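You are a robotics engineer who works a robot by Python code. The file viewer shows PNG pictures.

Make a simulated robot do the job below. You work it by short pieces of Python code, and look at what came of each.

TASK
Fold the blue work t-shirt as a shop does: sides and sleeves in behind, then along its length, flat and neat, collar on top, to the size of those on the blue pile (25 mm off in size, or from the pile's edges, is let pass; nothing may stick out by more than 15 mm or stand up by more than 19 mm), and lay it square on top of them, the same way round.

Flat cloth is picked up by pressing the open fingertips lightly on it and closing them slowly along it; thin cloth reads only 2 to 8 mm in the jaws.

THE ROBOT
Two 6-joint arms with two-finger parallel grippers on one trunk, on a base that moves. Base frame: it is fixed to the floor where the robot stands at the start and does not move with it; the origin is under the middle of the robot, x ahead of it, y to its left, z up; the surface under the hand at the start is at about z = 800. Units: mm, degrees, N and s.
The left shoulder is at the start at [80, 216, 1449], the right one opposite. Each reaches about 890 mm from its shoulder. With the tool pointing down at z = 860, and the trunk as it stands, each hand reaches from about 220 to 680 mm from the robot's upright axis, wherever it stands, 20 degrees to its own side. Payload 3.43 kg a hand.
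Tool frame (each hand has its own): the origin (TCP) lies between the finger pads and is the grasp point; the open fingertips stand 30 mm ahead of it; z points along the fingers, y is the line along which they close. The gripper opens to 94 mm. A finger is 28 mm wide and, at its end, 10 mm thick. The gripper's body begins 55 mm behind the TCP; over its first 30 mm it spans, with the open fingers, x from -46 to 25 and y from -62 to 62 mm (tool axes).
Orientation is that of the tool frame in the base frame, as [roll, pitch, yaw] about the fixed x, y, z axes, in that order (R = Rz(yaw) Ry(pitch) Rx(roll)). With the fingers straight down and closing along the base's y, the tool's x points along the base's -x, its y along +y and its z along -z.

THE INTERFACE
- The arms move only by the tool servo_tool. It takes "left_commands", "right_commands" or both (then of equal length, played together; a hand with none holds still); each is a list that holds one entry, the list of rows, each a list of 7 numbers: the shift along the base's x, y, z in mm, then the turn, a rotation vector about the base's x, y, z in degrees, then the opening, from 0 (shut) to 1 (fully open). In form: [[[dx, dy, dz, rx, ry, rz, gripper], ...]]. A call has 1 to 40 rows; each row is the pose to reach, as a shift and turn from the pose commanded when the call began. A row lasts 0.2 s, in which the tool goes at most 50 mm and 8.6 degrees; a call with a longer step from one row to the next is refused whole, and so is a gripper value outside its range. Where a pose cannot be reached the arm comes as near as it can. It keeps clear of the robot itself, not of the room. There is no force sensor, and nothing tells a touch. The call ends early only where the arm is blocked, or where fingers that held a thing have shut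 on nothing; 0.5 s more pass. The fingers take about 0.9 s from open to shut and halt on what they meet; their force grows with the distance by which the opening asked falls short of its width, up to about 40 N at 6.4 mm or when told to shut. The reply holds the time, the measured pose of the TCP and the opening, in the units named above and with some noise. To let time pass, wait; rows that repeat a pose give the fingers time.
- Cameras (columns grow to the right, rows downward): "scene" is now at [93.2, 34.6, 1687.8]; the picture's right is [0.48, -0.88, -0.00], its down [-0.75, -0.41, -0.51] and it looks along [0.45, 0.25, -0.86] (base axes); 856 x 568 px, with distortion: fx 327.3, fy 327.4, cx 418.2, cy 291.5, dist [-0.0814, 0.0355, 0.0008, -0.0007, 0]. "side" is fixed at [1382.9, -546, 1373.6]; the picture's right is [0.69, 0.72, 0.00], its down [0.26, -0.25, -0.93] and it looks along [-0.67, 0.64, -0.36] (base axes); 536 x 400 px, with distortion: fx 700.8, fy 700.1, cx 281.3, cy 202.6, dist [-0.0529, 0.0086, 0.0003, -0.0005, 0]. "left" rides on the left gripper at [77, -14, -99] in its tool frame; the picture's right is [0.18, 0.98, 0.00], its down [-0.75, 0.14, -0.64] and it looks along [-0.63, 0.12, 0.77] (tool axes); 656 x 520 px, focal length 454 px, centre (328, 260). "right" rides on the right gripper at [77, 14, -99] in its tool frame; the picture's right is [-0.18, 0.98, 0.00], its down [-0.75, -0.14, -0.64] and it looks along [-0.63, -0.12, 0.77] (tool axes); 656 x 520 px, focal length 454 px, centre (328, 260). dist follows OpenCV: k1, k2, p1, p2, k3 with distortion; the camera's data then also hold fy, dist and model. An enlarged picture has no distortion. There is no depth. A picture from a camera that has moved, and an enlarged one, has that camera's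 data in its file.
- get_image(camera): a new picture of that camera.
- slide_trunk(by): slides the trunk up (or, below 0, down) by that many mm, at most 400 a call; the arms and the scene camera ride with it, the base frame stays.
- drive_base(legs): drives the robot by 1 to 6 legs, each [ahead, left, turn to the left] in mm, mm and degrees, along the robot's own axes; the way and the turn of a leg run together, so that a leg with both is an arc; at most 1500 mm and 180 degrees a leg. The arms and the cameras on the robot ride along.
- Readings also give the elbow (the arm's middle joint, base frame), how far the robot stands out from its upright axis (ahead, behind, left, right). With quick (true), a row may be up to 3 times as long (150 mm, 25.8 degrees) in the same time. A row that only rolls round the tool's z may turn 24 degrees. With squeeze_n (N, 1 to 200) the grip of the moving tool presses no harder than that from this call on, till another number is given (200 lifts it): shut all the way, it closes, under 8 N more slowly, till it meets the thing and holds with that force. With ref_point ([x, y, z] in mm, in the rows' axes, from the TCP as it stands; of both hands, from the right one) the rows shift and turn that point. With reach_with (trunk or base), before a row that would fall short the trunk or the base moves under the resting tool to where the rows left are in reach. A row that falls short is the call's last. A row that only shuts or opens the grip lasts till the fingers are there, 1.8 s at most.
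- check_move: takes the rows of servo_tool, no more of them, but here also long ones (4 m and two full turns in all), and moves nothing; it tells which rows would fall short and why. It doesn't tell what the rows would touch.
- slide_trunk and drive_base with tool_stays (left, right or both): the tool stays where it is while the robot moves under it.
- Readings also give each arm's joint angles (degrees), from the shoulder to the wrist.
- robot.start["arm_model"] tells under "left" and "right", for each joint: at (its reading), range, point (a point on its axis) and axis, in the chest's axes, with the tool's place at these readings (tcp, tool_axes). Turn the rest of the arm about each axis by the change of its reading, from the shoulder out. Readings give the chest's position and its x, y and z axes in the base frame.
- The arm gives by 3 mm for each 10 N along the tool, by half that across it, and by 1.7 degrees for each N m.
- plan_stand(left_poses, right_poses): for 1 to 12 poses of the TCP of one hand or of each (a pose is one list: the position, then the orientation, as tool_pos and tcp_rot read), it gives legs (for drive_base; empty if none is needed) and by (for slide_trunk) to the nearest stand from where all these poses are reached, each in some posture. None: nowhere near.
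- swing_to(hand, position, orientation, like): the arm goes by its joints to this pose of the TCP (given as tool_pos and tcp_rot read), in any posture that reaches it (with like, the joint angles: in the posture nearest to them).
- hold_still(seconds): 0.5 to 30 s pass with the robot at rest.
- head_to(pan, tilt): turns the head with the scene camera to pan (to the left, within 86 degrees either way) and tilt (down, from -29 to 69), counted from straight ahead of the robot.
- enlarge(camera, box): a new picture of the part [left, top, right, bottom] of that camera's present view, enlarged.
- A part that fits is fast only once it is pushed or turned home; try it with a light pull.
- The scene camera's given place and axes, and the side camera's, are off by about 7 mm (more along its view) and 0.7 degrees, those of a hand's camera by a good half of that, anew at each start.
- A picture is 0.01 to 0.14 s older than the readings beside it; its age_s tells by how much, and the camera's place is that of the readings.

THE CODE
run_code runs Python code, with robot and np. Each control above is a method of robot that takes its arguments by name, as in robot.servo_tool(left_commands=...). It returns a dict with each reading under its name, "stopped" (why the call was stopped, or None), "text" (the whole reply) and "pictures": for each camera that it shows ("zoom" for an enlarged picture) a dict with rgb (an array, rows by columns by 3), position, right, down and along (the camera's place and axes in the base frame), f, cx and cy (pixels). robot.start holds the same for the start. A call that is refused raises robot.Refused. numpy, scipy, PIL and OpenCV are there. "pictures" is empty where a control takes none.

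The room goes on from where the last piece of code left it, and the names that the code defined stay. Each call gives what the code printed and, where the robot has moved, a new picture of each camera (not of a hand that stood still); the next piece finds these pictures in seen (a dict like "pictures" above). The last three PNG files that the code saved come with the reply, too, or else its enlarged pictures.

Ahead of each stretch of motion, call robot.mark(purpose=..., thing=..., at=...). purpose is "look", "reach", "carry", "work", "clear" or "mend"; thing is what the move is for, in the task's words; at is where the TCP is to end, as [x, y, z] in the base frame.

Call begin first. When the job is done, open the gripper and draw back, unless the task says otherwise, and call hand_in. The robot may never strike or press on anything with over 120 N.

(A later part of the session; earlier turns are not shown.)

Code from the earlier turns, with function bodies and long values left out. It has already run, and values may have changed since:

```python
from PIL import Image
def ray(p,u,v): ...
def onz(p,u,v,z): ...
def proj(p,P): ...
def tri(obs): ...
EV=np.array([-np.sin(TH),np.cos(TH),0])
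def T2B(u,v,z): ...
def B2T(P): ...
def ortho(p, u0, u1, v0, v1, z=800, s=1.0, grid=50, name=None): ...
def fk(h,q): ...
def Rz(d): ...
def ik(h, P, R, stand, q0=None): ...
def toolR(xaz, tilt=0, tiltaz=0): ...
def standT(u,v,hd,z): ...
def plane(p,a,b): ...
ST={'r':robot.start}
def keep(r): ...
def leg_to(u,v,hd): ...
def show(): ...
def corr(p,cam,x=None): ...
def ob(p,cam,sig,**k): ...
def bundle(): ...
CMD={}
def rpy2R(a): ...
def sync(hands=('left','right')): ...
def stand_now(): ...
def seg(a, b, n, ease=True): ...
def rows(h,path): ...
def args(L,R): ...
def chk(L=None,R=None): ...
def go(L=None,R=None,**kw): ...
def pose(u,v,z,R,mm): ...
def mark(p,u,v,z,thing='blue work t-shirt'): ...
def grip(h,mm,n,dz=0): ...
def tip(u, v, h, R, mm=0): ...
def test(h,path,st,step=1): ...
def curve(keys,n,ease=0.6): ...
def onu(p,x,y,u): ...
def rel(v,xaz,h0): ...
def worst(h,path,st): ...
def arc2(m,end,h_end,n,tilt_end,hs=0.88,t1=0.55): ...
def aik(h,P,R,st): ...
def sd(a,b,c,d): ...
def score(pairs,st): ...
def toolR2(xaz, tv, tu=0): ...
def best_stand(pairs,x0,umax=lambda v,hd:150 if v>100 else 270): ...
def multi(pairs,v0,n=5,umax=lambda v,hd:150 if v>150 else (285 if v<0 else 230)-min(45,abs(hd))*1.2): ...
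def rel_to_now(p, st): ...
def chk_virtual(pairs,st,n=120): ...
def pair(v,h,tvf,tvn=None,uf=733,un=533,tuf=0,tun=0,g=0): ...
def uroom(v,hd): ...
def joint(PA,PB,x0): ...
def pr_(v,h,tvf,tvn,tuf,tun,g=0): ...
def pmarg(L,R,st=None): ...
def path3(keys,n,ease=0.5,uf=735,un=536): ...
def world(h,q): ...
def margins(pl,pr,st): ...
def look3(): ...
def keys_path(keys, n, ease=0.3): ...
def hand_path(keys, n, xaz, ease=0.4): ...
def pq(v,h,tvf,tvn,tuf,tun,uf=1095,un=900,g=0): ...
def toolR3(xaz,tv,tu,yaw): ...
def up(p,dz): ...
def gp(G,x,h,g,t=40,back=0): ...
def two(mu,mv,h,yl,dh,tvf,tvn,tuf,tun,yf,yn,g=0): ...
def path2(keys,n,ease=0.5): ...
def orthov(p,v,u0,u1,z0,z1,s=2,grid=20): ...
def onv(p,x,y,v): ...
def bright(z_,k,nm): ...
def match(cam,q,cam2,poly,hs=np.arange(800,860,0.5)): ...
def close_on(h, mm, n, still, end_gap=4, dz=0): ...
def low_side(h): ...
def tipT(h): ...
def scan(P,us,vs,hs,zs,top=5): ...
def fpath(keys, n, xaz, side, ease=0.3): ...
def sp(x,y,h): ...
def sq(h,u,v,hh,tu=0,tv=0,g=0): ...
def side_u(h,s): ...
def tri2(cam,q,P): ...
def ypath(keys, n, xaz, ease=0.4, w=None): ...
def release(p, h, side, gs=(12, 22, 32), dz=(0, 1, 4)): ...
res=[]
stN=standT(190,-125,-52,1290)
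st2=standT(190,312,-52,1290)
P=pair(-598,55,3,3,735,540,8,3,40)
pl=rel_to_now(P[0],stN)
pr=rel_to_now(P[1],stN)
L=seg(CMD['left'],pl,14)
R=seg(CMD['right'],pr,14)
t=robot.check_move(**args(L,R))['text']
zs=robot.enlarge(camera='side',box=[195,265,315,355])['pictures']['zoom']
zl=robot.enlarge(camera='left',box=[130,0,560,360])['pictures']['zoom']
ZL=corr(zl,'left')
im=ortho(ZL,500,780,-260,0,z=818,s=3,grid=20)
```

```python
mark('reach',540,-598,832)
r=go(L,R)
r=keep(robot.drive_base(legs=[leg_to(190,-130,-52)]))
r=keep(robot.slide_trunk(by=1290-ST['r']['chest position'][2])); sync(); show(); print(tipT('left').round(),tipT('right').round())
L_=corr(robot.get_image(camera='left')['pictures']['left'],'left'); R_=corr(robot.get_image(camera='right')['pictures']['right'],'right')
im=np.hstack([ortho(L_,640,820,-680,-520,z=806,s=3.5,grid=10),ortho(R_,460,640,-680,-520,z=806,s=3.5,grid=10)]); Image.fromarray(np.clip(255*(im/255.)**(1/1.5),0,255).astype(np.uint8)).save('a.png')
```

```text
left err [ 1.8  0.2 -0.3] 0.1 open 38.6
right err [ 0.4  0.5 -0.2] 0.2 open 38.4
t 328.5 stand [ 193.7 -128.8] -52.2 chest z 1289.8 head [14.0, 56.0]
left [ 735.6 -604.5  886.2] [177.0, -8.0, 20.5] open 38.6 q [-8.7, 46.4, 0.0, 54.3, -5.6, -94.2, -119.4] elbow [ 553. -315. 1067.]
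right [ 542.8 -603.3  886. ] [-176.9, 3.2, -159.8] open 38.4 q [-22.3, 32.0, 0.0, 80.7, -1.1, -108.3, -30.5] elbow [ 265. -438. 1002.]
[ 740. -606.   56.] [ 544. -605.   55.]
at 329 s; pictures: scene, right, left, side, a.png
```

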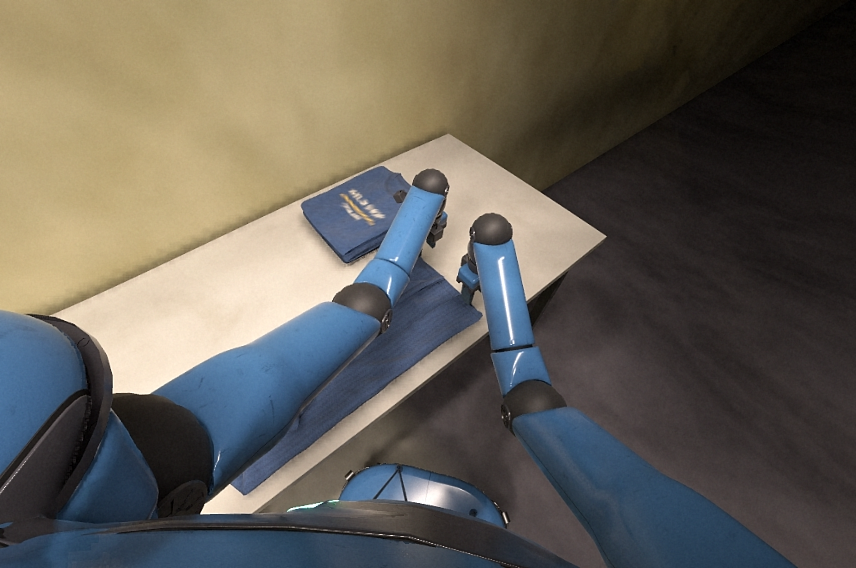

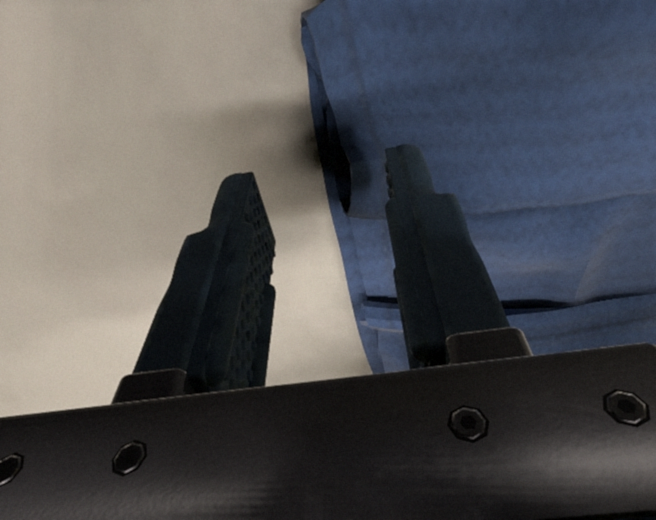

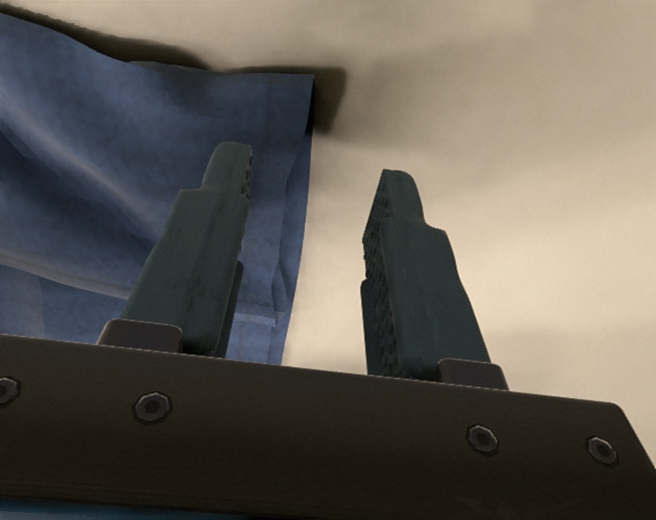

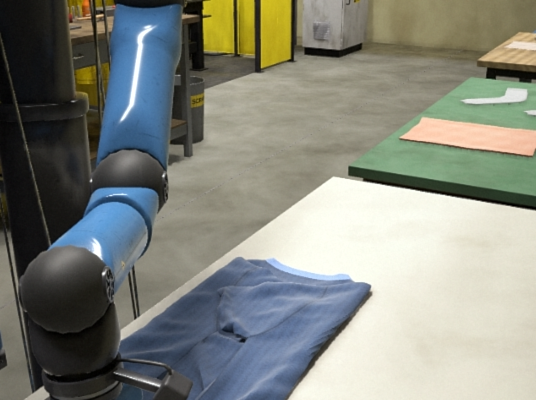

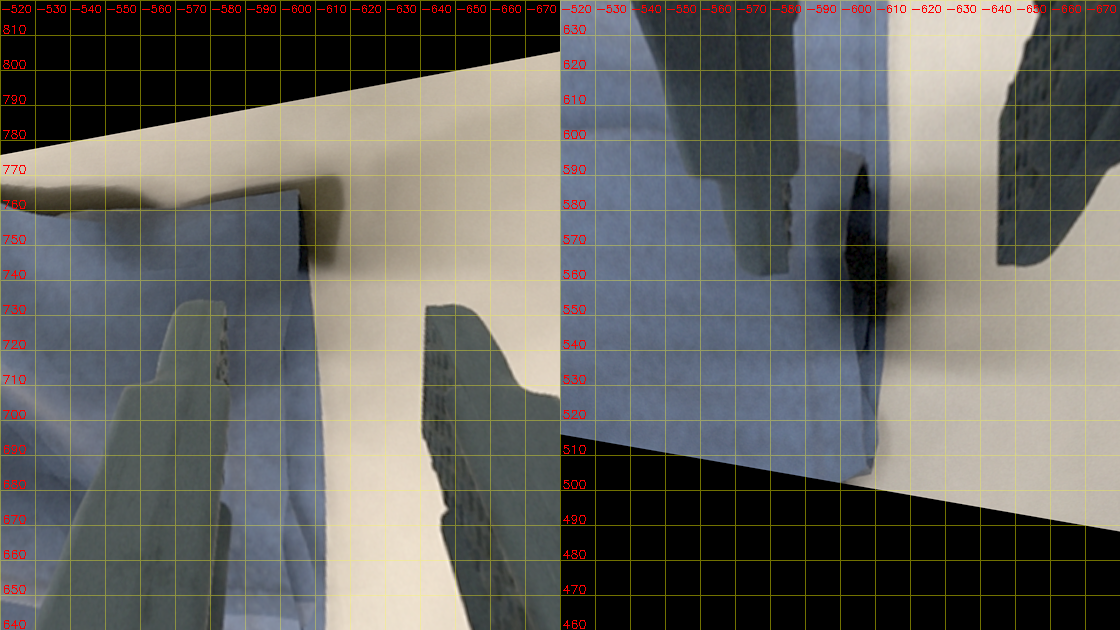

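```python
a=tipT('left'); b=tipT('right')
L=hand_path([(*a,3,8,38.6),(732,-599,22,-2,8,35.5),(730,-597.5,1.2,-4,7,35.5)],6,0)
R=hand_path([(*b,3,3,38.4),(541,-601,22,-3,1,35.3),(540,-600,0.0,-5,0,35.3)],6,180)
print(pmarg(L,R)); t=robot.check_move(**args(L,R))['text']; print(t)
mark('reach',540,-600,831)
if 'every row' in t: r=go(L,R,squeeze_n=200)
zl=robot.enlarge(camera='left',box=[130,20,530,340])['pictures']['zoom']; bright(zl,2,'b.png')
zr=robot.enlarge(camera='right',box=[130,20,530,340])['pictures']['zoom']; bright(zr,2.2,'c.png')
```

```text
(8.2, 'lreach', 5)
every row is in reach
left err [-0.   0.2  1.9] 0.3 open 35.6
right err [-0.7 -0.1  1.7] 0.2 open 35.3
at 330 s; pictures: scene, right, left, side, b.png, c.png
```

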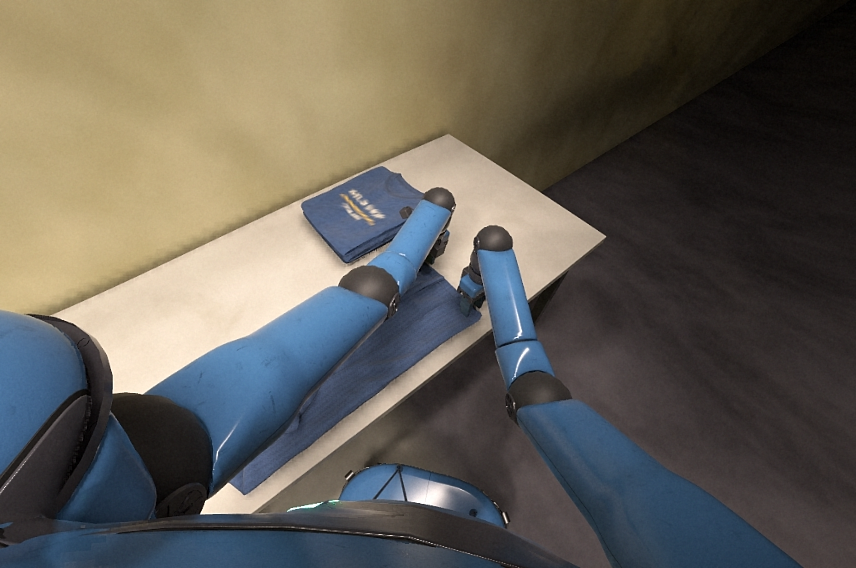

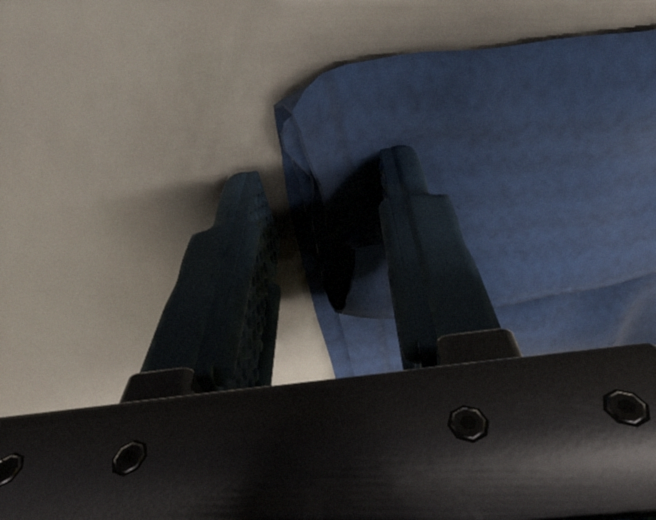

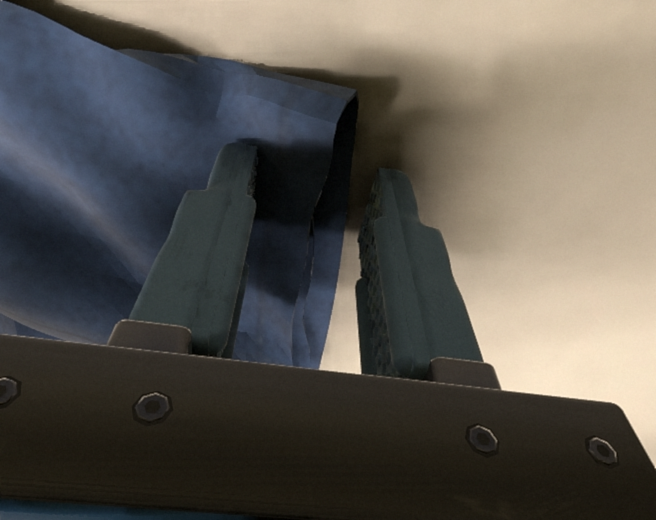

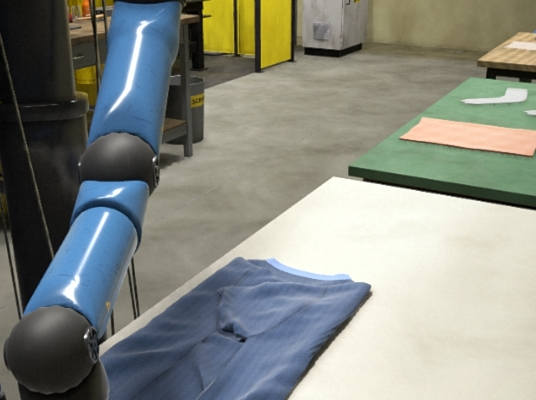

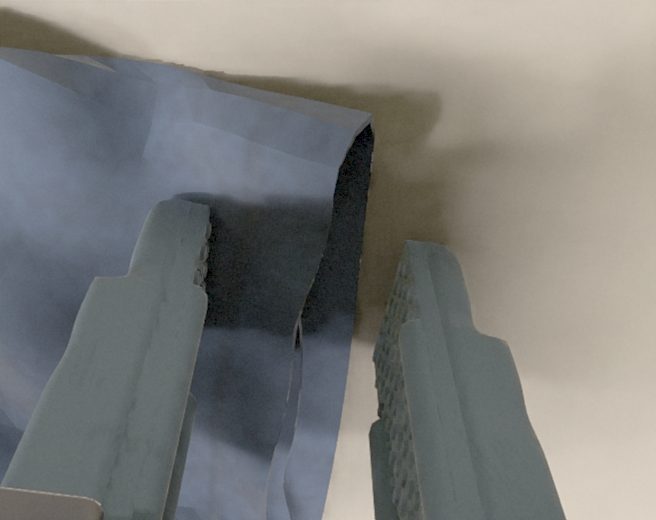

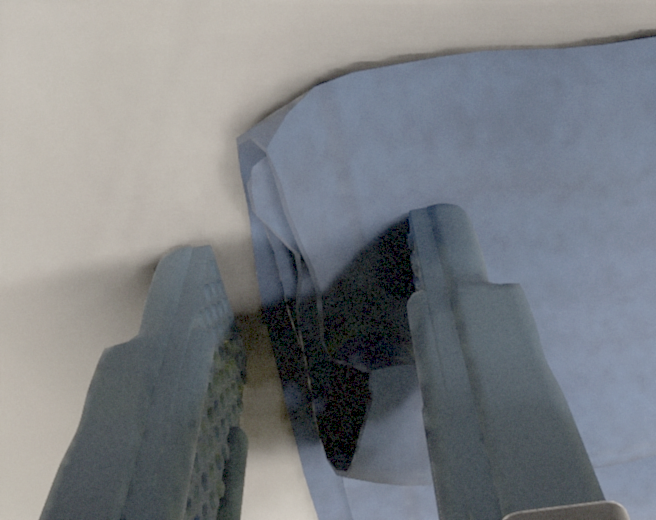

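```python
def side_v(h,s): return int(s*np.sign(CMD[h][1][:,1]@EV))
L=close_on('left',0,10,side_v('left',1),6); R=close_on('right',0,10,side_v('right',1),6)
L+=[L[-1]]*2; R+=[R[-1]]*2
mark('work',540,-585,832)
r=go(L,R,squeeze_n=30)
print(tipT('left').round(1),tipT('right').round(1))
zl=robot.enlarge(camera='left',box=[130,20,530,340])['pictures']['zoom']; bright(zl,2,'b.png')
zr=robot.enlarge(camera='right',box=[130,20,530,340])['pictures']['zoom']; bright(zr,2.2,'c.png')
```

```text
left err [-0.4 -0.5  2. ] 0.2 open 2.5
right err [-0.4 -0.1  1.7] 0.5 open 4.2
[ 730.  -582.8    2.2] [ 540.  -585.4    1.3]
at 334 s; pictures: scene, right, left, side, b.png, c.png
```

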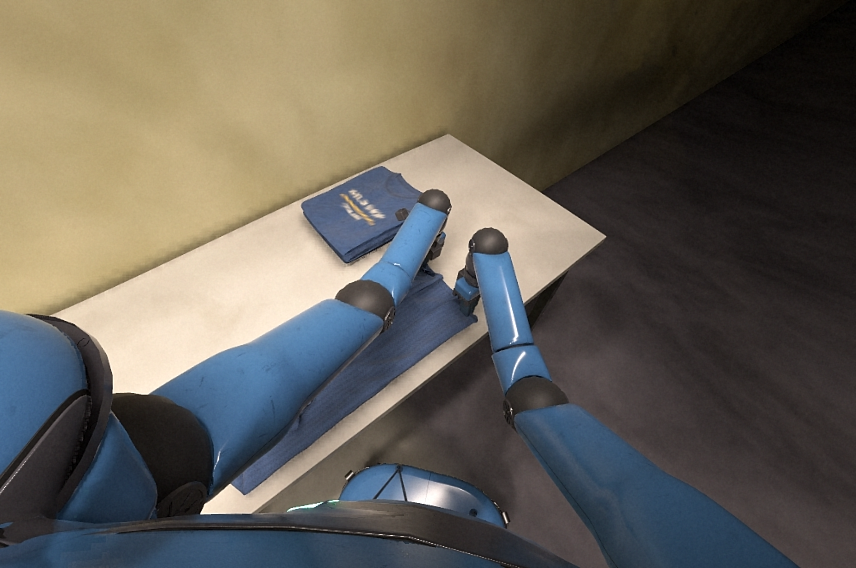

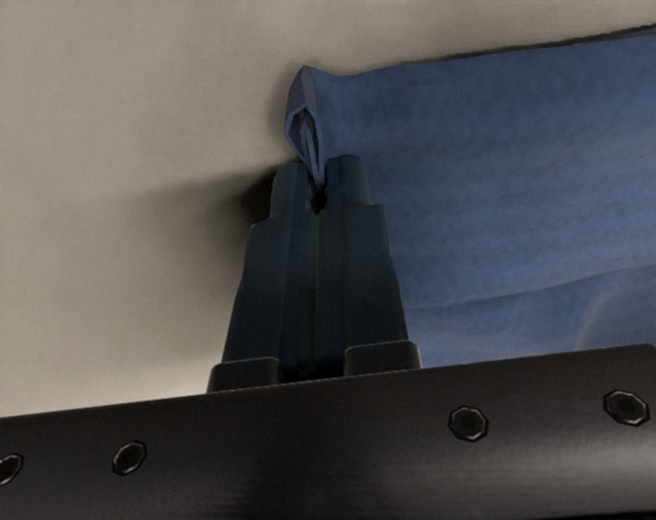

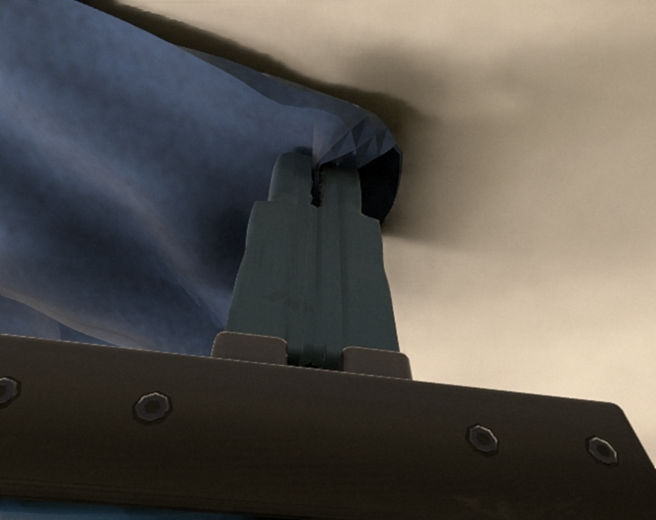

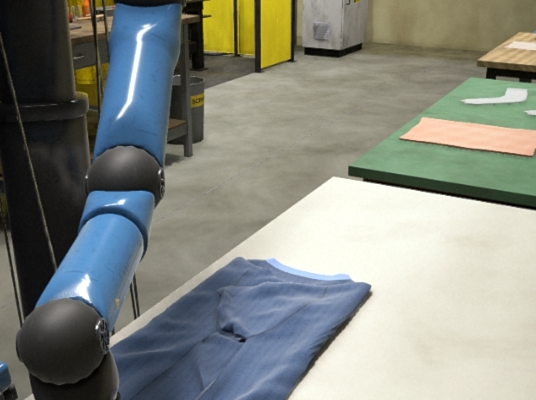

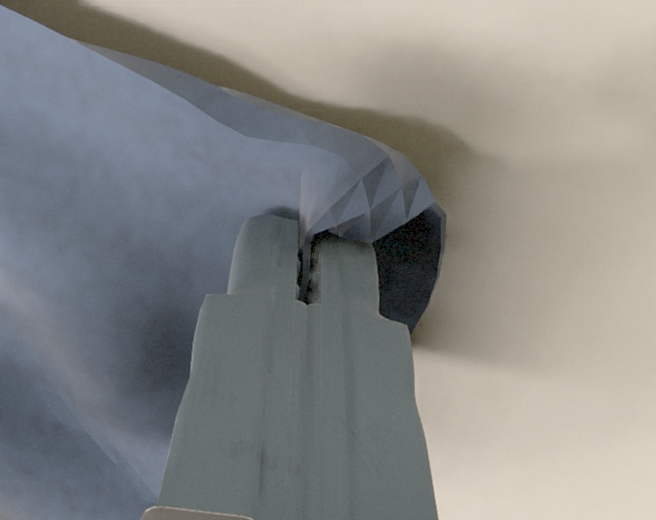

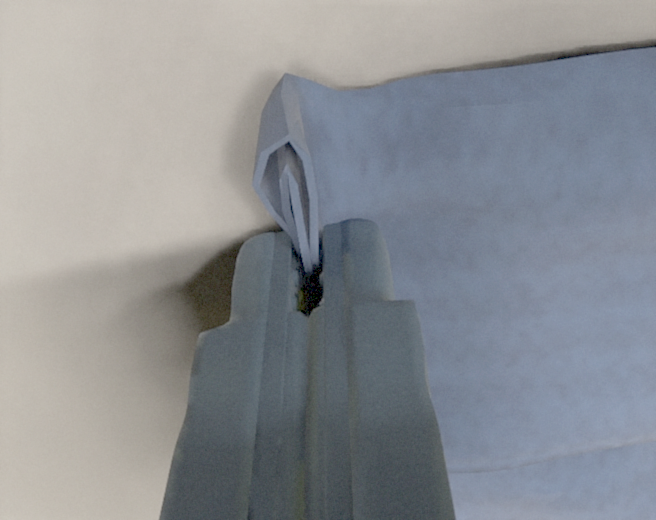

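```python
a=tipT('left')
L=hand_path([(*a,-4,7,0),(730,-586,8,-4,7,10),(728,-594,17,-4,6,28),(712,-600,18,-5,3,36),(706,-600,12,-6,1,36),(706,-600,-0.2,-6,0.5,36)],10,0)
print(pmarg(L,[CMD['right']]*len(L))); t=robot.check_move(**args(L,None))['text']; print(t)
mark('mend',706,-600,831)
if 'every row' in t: r=go(L,None)
zl=robot.enlarge(camera='left',box=[130,0,530,340])['pictures']['zoom']; bright(zl,2,'b.png')
```

```text
(-2.8, 'lreach', 9)
every row is in reach
left err [-0.7  1.1  2.1] 0.2 open 36.4
at 336 s; pictures: scene, left, side, b.png
```

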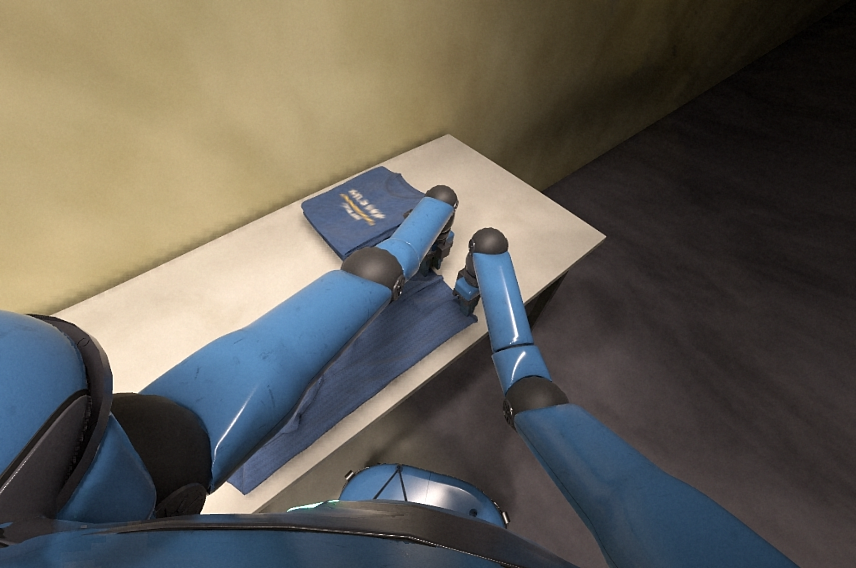

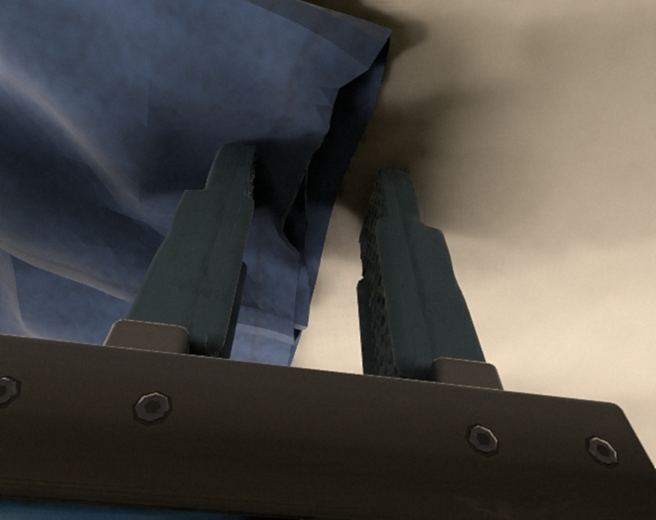

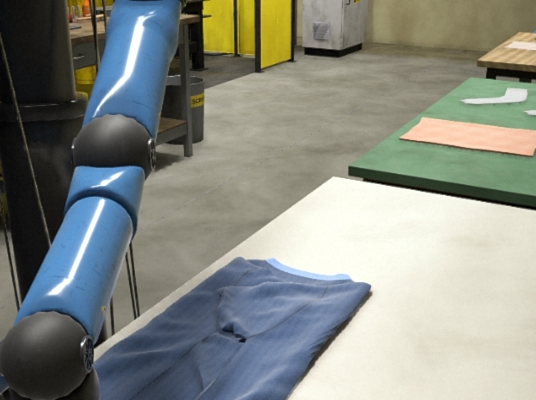

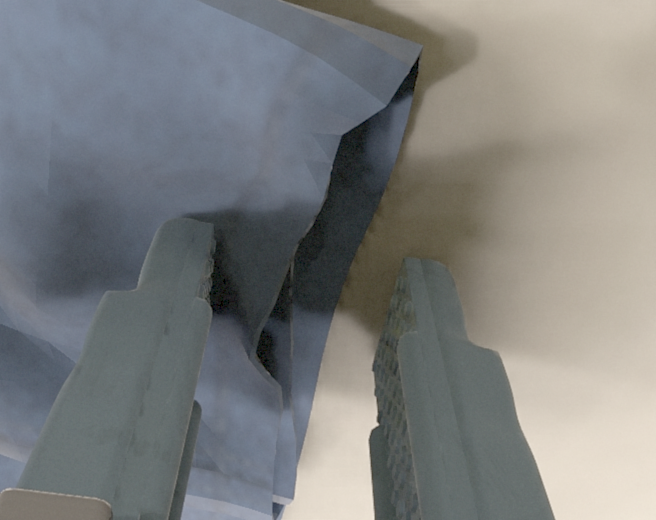

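```python
L=[]
for g,tv in ((33,-6.4),(29.5,-7),(26,-7.7),(22.5,-8.3),(19,-8.5),(15,-8.5),(11,-8),(7,-7.5),(3,-7),(0,-7),(0,-7),(0,-7)):
    Rm=toolR2(0,tv,0.5); p=tip(706,-582.1,1.6,Rm,g); y=Rm[:,1]*np.sign(Rm[:,1]@EV); p[0]=p[0]-y*max(g,5)/2; L.append(p)
print(pmarg(L,[CMD['right']]*len(L))); t=robot.check_move(**args(L,None))['text']; print(t)
mark('mend',706,-588,832)
if 'every row' in t: r=go(L,None,squeeze_n=30)
zl=robot.enlarge(camera='left',box=[130,0,530,340])['pictures']['zoom']; bright(zl,2,'b.png')
```

```text
(-5.3, 'lreach', 3)
every row is in reach
left err [-0.7 -0.5  2.7] 0.4 open 3.6
at 339 s; pictures: scene, left, side, b.png
```

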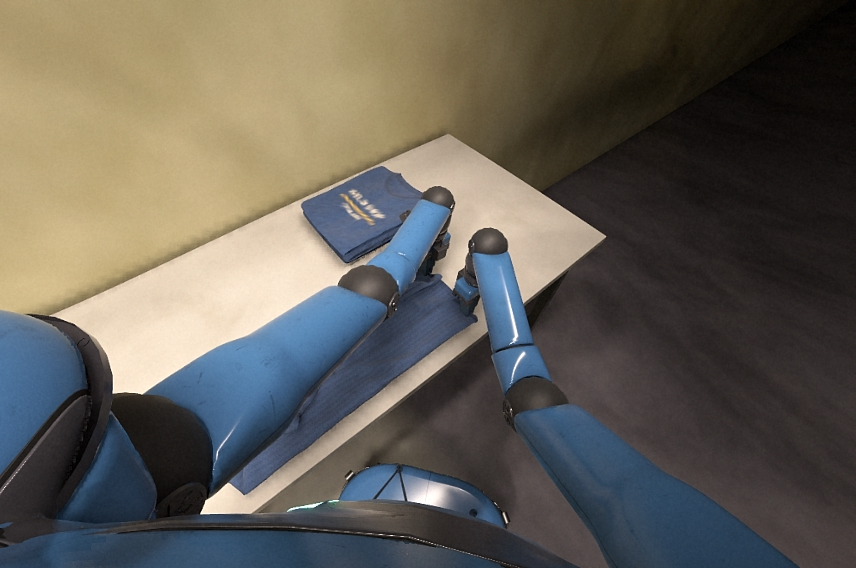

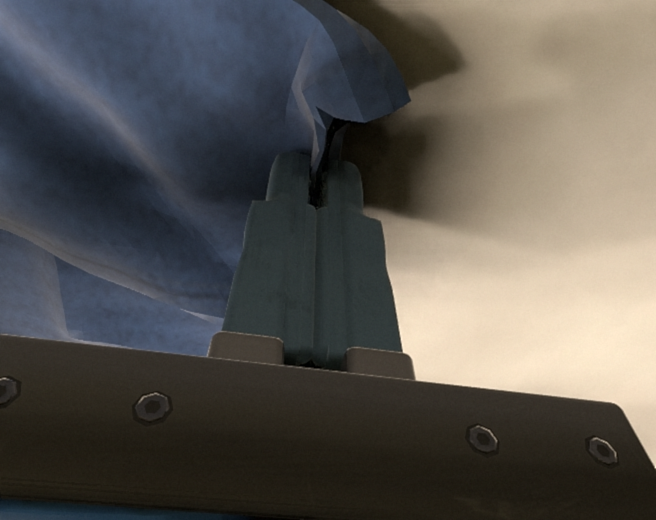

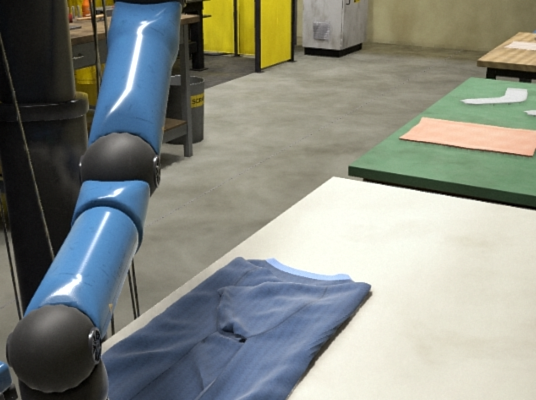

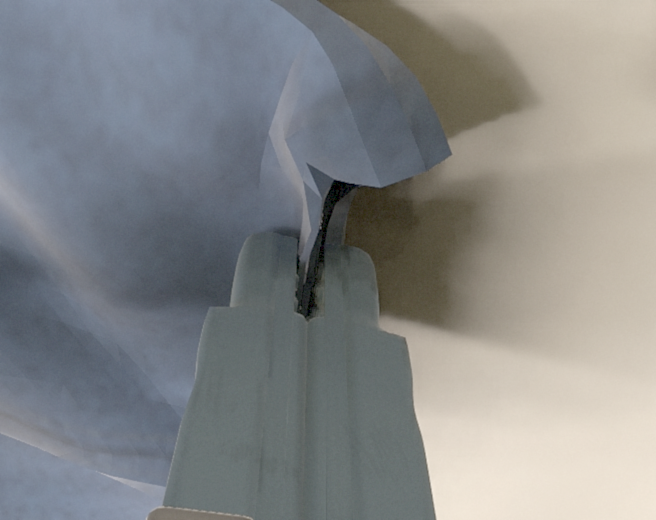

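```python
a=tipT('left'); b=tipT('right'); print(a,b)
L=hand_path([(*a,-7,0.5,0),(706,-580,35,0,2,0),(706,-562,100,16,4,0),(706,-535,157,30,5,0)],11,0)
R=hand_path([(*b,-5,0,0),(540,-581,35,3,2,0),(540,-563,100,21,5,0),(540,-536,157,36,8,0)],11,180)
print(pmarg(L,R)); t=robot.check_move(**args(L,R))['text']; print(t)
st2=standT(190,320,-52.2,1290)
print('lay',[score([pair(v,h,tf,tn,706,540,tuf,tun)],st2)[:2] for v,h,tf,tn,tuf,tun in ((-50,85,34,35,3,8),(2,25,38,33,0,8),(2,25,38,33,-5,10))])
```

```text
[ 706.         -584.58136538    1.29532664] [ 540.         -585.40574767    1.27683163]
(19.8, 'lreach', 0)
every row is in reach
lay [(47.2, 'arms'), (19.0, 'rin'), (19.4, 'rin')]
at 339 s; pictures: scene, side
```

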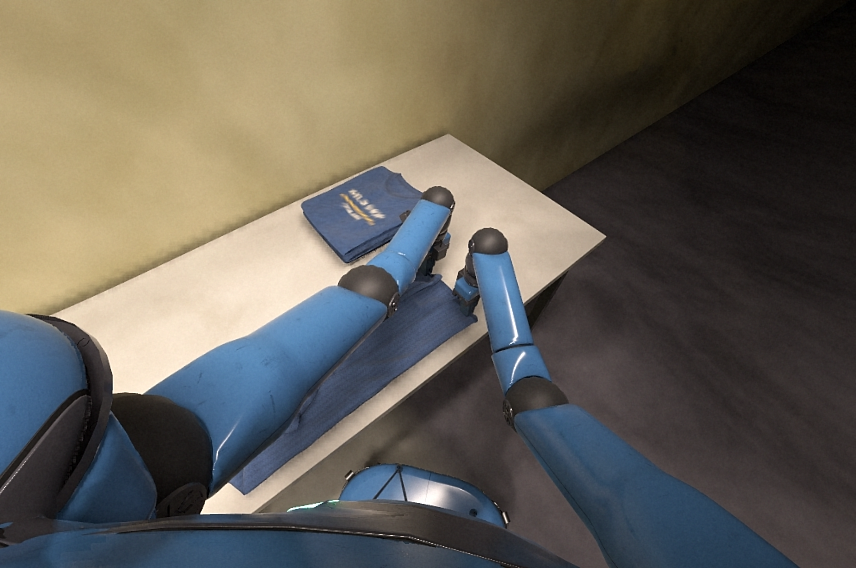

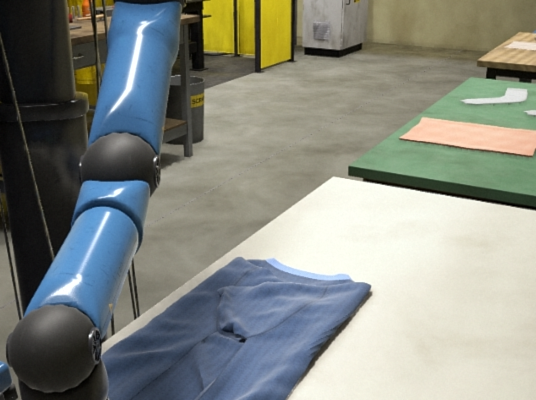

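```python
L=hand_path([(*a,-7,0.5,0),(706,-583,35,0,2,0),(706,-579,100,16,4,0),(706,-574,160,30,5,0)],11,0)
R=hand_path([(*b,-5,0,0),(540,-584,35,3,2,0),(540,-580,100,21,5,0),(540,-575,160,35,8,0)],11,180)
print(pmarg(L,R)); t=robot.check_move(**args(L,R))['text']; print(t)
mark('work',540,-60,850)
if 'every row' in t: r=go(L,R)
zs=robot.enlarge(camera='side',box=[130,230,390,400])['pictures']['zoom']; bright(zs,1.4,'a.png')
zc=robot.enlarge(camera='scene',box=[390,190,520,350])['pictures']['zoom']; bright(zc,1.4,'b.png')
```

```text
(18.8, 'lreach', 0)
every row is in reach
left err [ 0.3  0.1 -0.7] 0.2 open 3.6
right err [-0.4 -0.  -0.2] 0.2 open 4.2
at 342 s; pictures: scene, right, left, side, a.png, b.png
```

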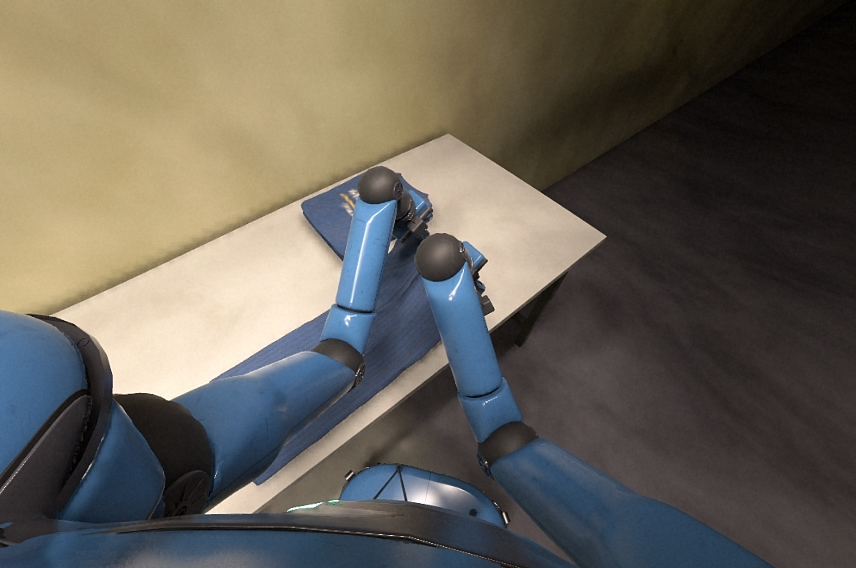

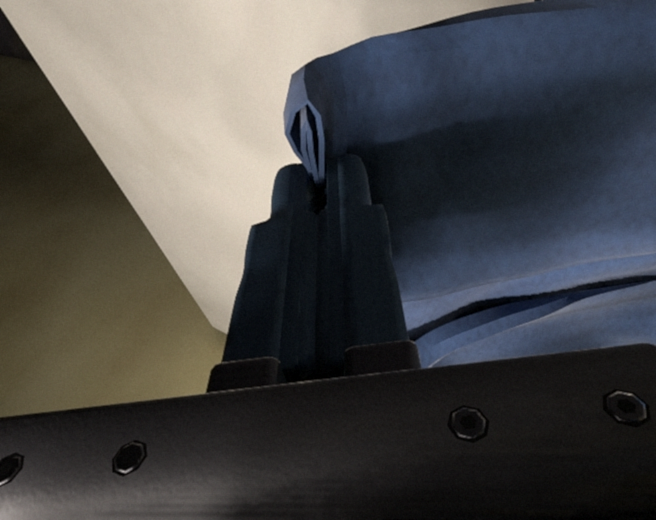

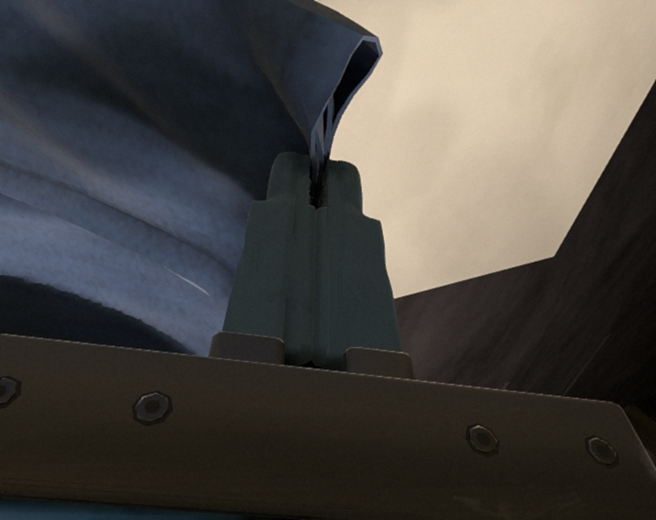

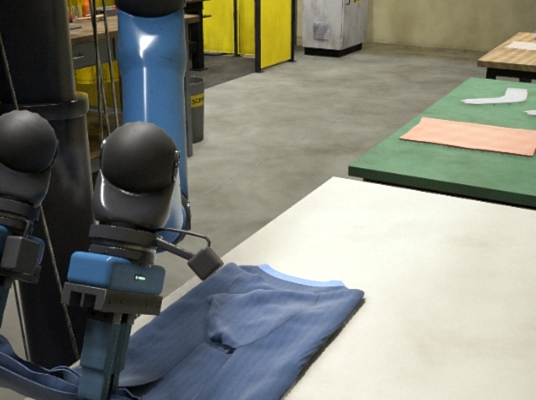

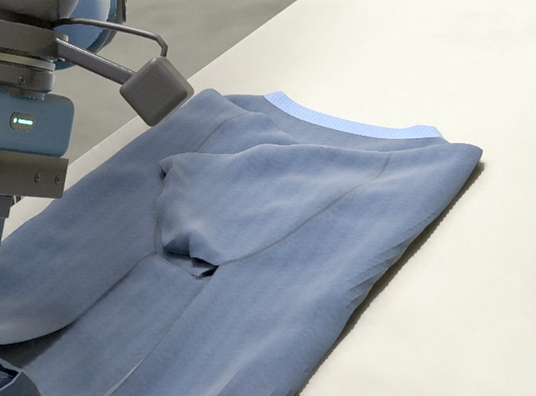

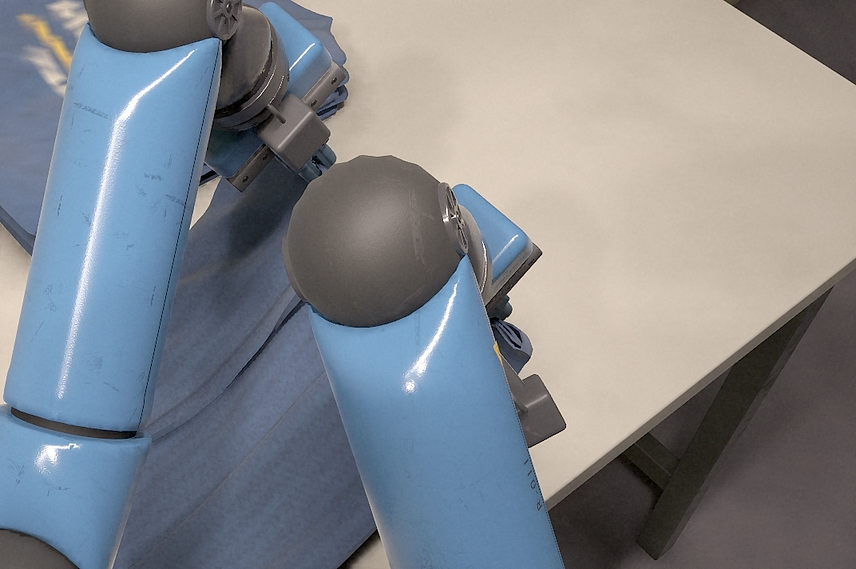

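```python
ZS=corr(zs,'side')
for nm,q,h in (('far neck',(435,126),6),('near neck',(280,92),6),('far sh',(480,149),9),('near sh',(209,89),14)):
    print(nm,B2T(onz(ZS,*q,801+h)).round(1))
p=corr(seen['scene'],'scene'); ortho(p,440,900,-500,120,z=808,s=1.5,name='a.png');
```

```text
far neck [711.6  41.3 807. ]
near neck [563.2  38.6 807. ]
far sh [762.2  14.9 810. ]
near sh [5.122e+02 5.000e-01 8.150e+02]
at 342 s; pictures: a.png
```

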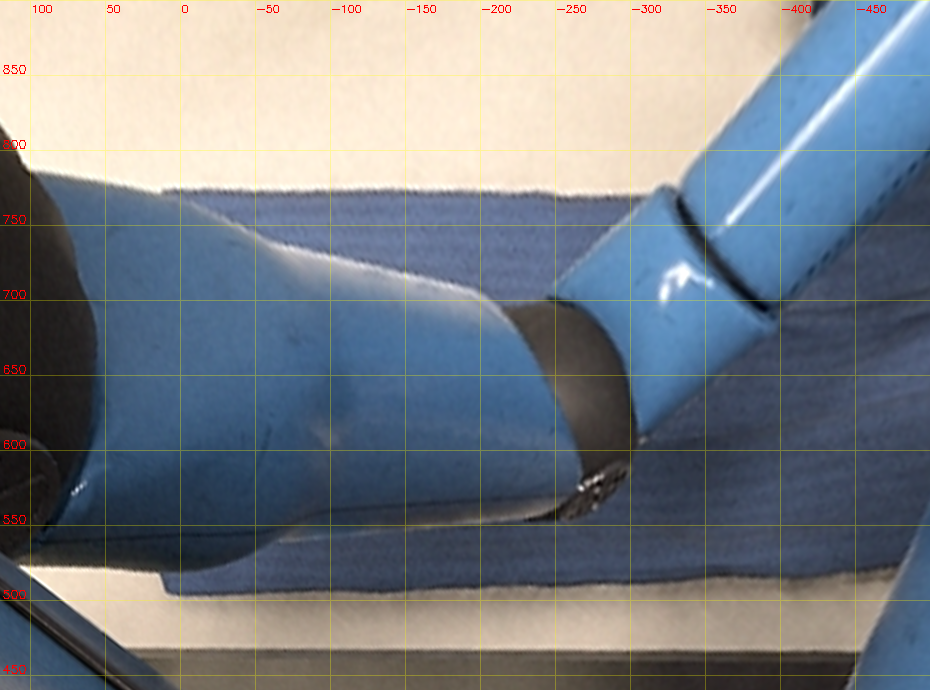

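```python
r=keep(robot.drive_base(legs=[leg_to(192,289,-52.2)])); sync(); show(); print(tipT('left').round(),tipT('right').round())
zs=robot.enlarge(camera='side',box=[80,160,400,400])['pictures']['zoom']; bright(zs,1.4,'a.png')
p=corr(robot.get_image(camera='scene')['pictures']['scene'],'scene'); ortho(p,440,900,-450,120,z=810,s=1.7,name='b.png');
```

```text
t 345.0 stand [190.  291.6] -52.6 chest z 1289.6 head [14.0, 56.0]
left [ 701.8 -137.1  985.3] [150.2, -4.3, 22.4] open 3.6 q [-3.0, 29.3, 0.0, 99.9, 12.5, -101.0, -118.0] elbow [530. 188. 992.]
right [ 533.9 -136.   984.1] [-144.9, 6.6, -155.6] open 4.2 q [-37.6, 24.5, 0.0, 105.7, -32.7, -108.1, -33.6] elbow [247.  51. 975.]
[ 704. -152.  158.] [ 538. -153.  159.]
at 345 s; pictures: scene, right, left, side, a.png, b.png
```

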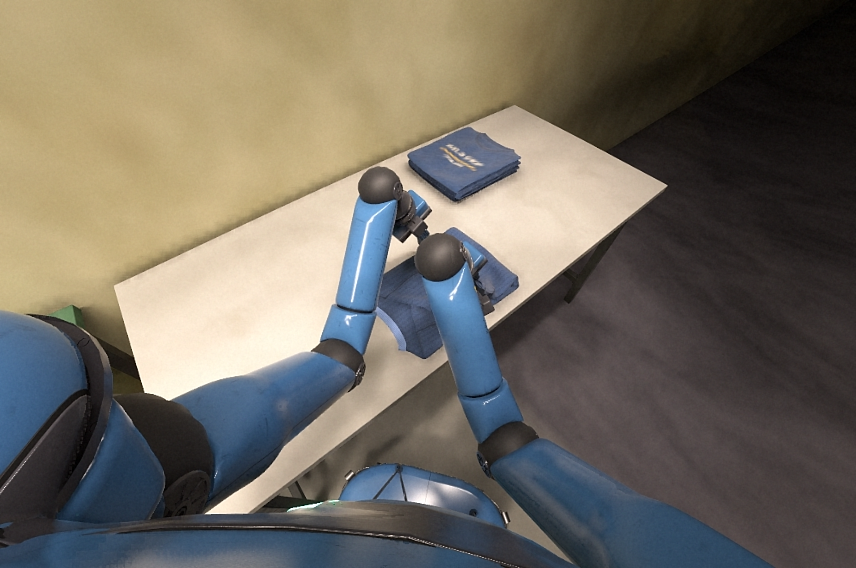

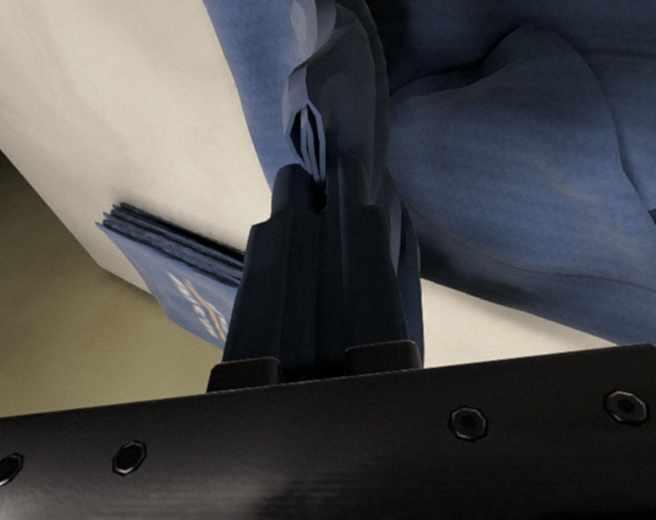

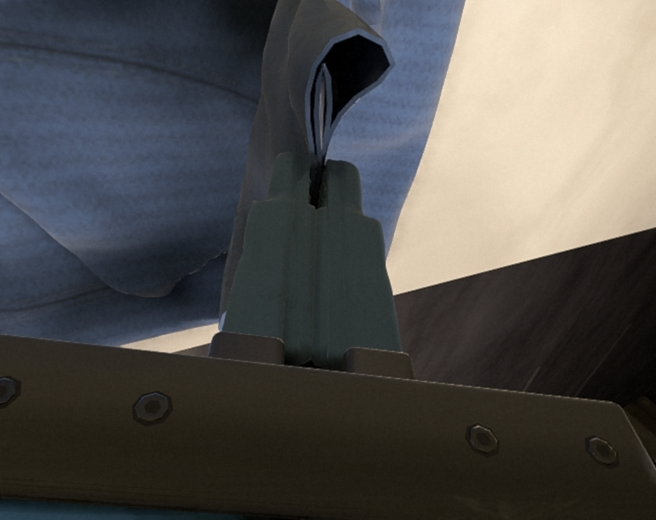

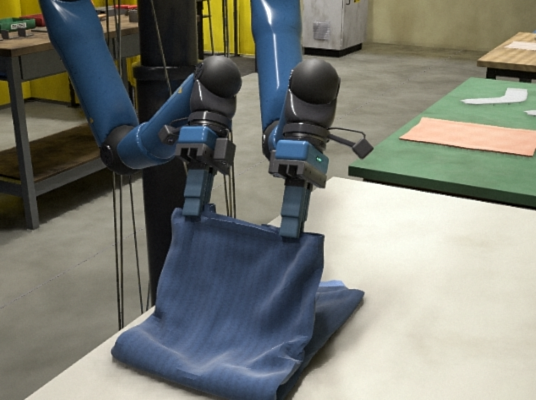

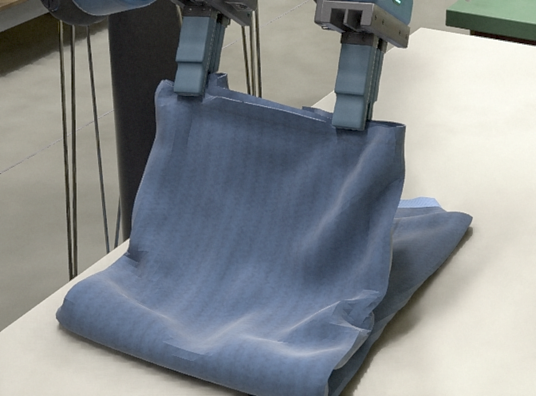

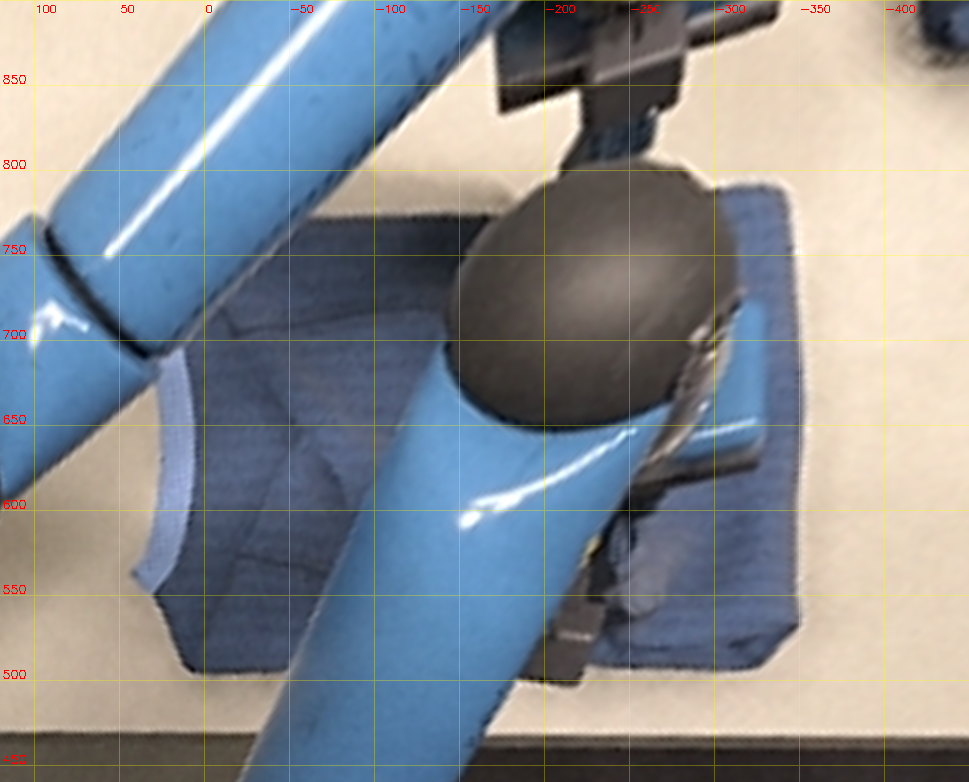

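```python
a=tipT('left'); b=tipT('right')
L=hand_path([(*a,30,5,0),(705,-92,108,34,4,0),(706,-47,57,38,2,0),(706,-25,25,41,0,0)],11,0)
R=hand_path([(*b,35,8,0),(539,-92,108,35,8,0),(540,-47,57,35,7,0),(540,-25,25,35,6,0)],11,180)
print(pmarg(L,R)); t=robot.check_move(**args(L,R))['text']; print(t)
mark('work',540,-8,850)
if 'every row' in t: r=go(L,R)
zs=robot.enlarge(camera='side',box=[100,220,390,400])['pictures']['zoom']; bright(zs,1.4,'a.png')
p=corr(robot.get_image(camera='scene')['pictures']['scene'],'scene'); ortho(p,440,900,-450,120,z=818,s=1.7,name='b.png');
```

```text
(10.8, 'rin', 10)
every row is in reach
left err [-0.4  2.1  0.9] 0.2 open 3.6
right err [-0.4  1.6  1.2] 0.4 open 4.2
at 349 s; pictures: scene, right, left, side, a.png, b.png
```

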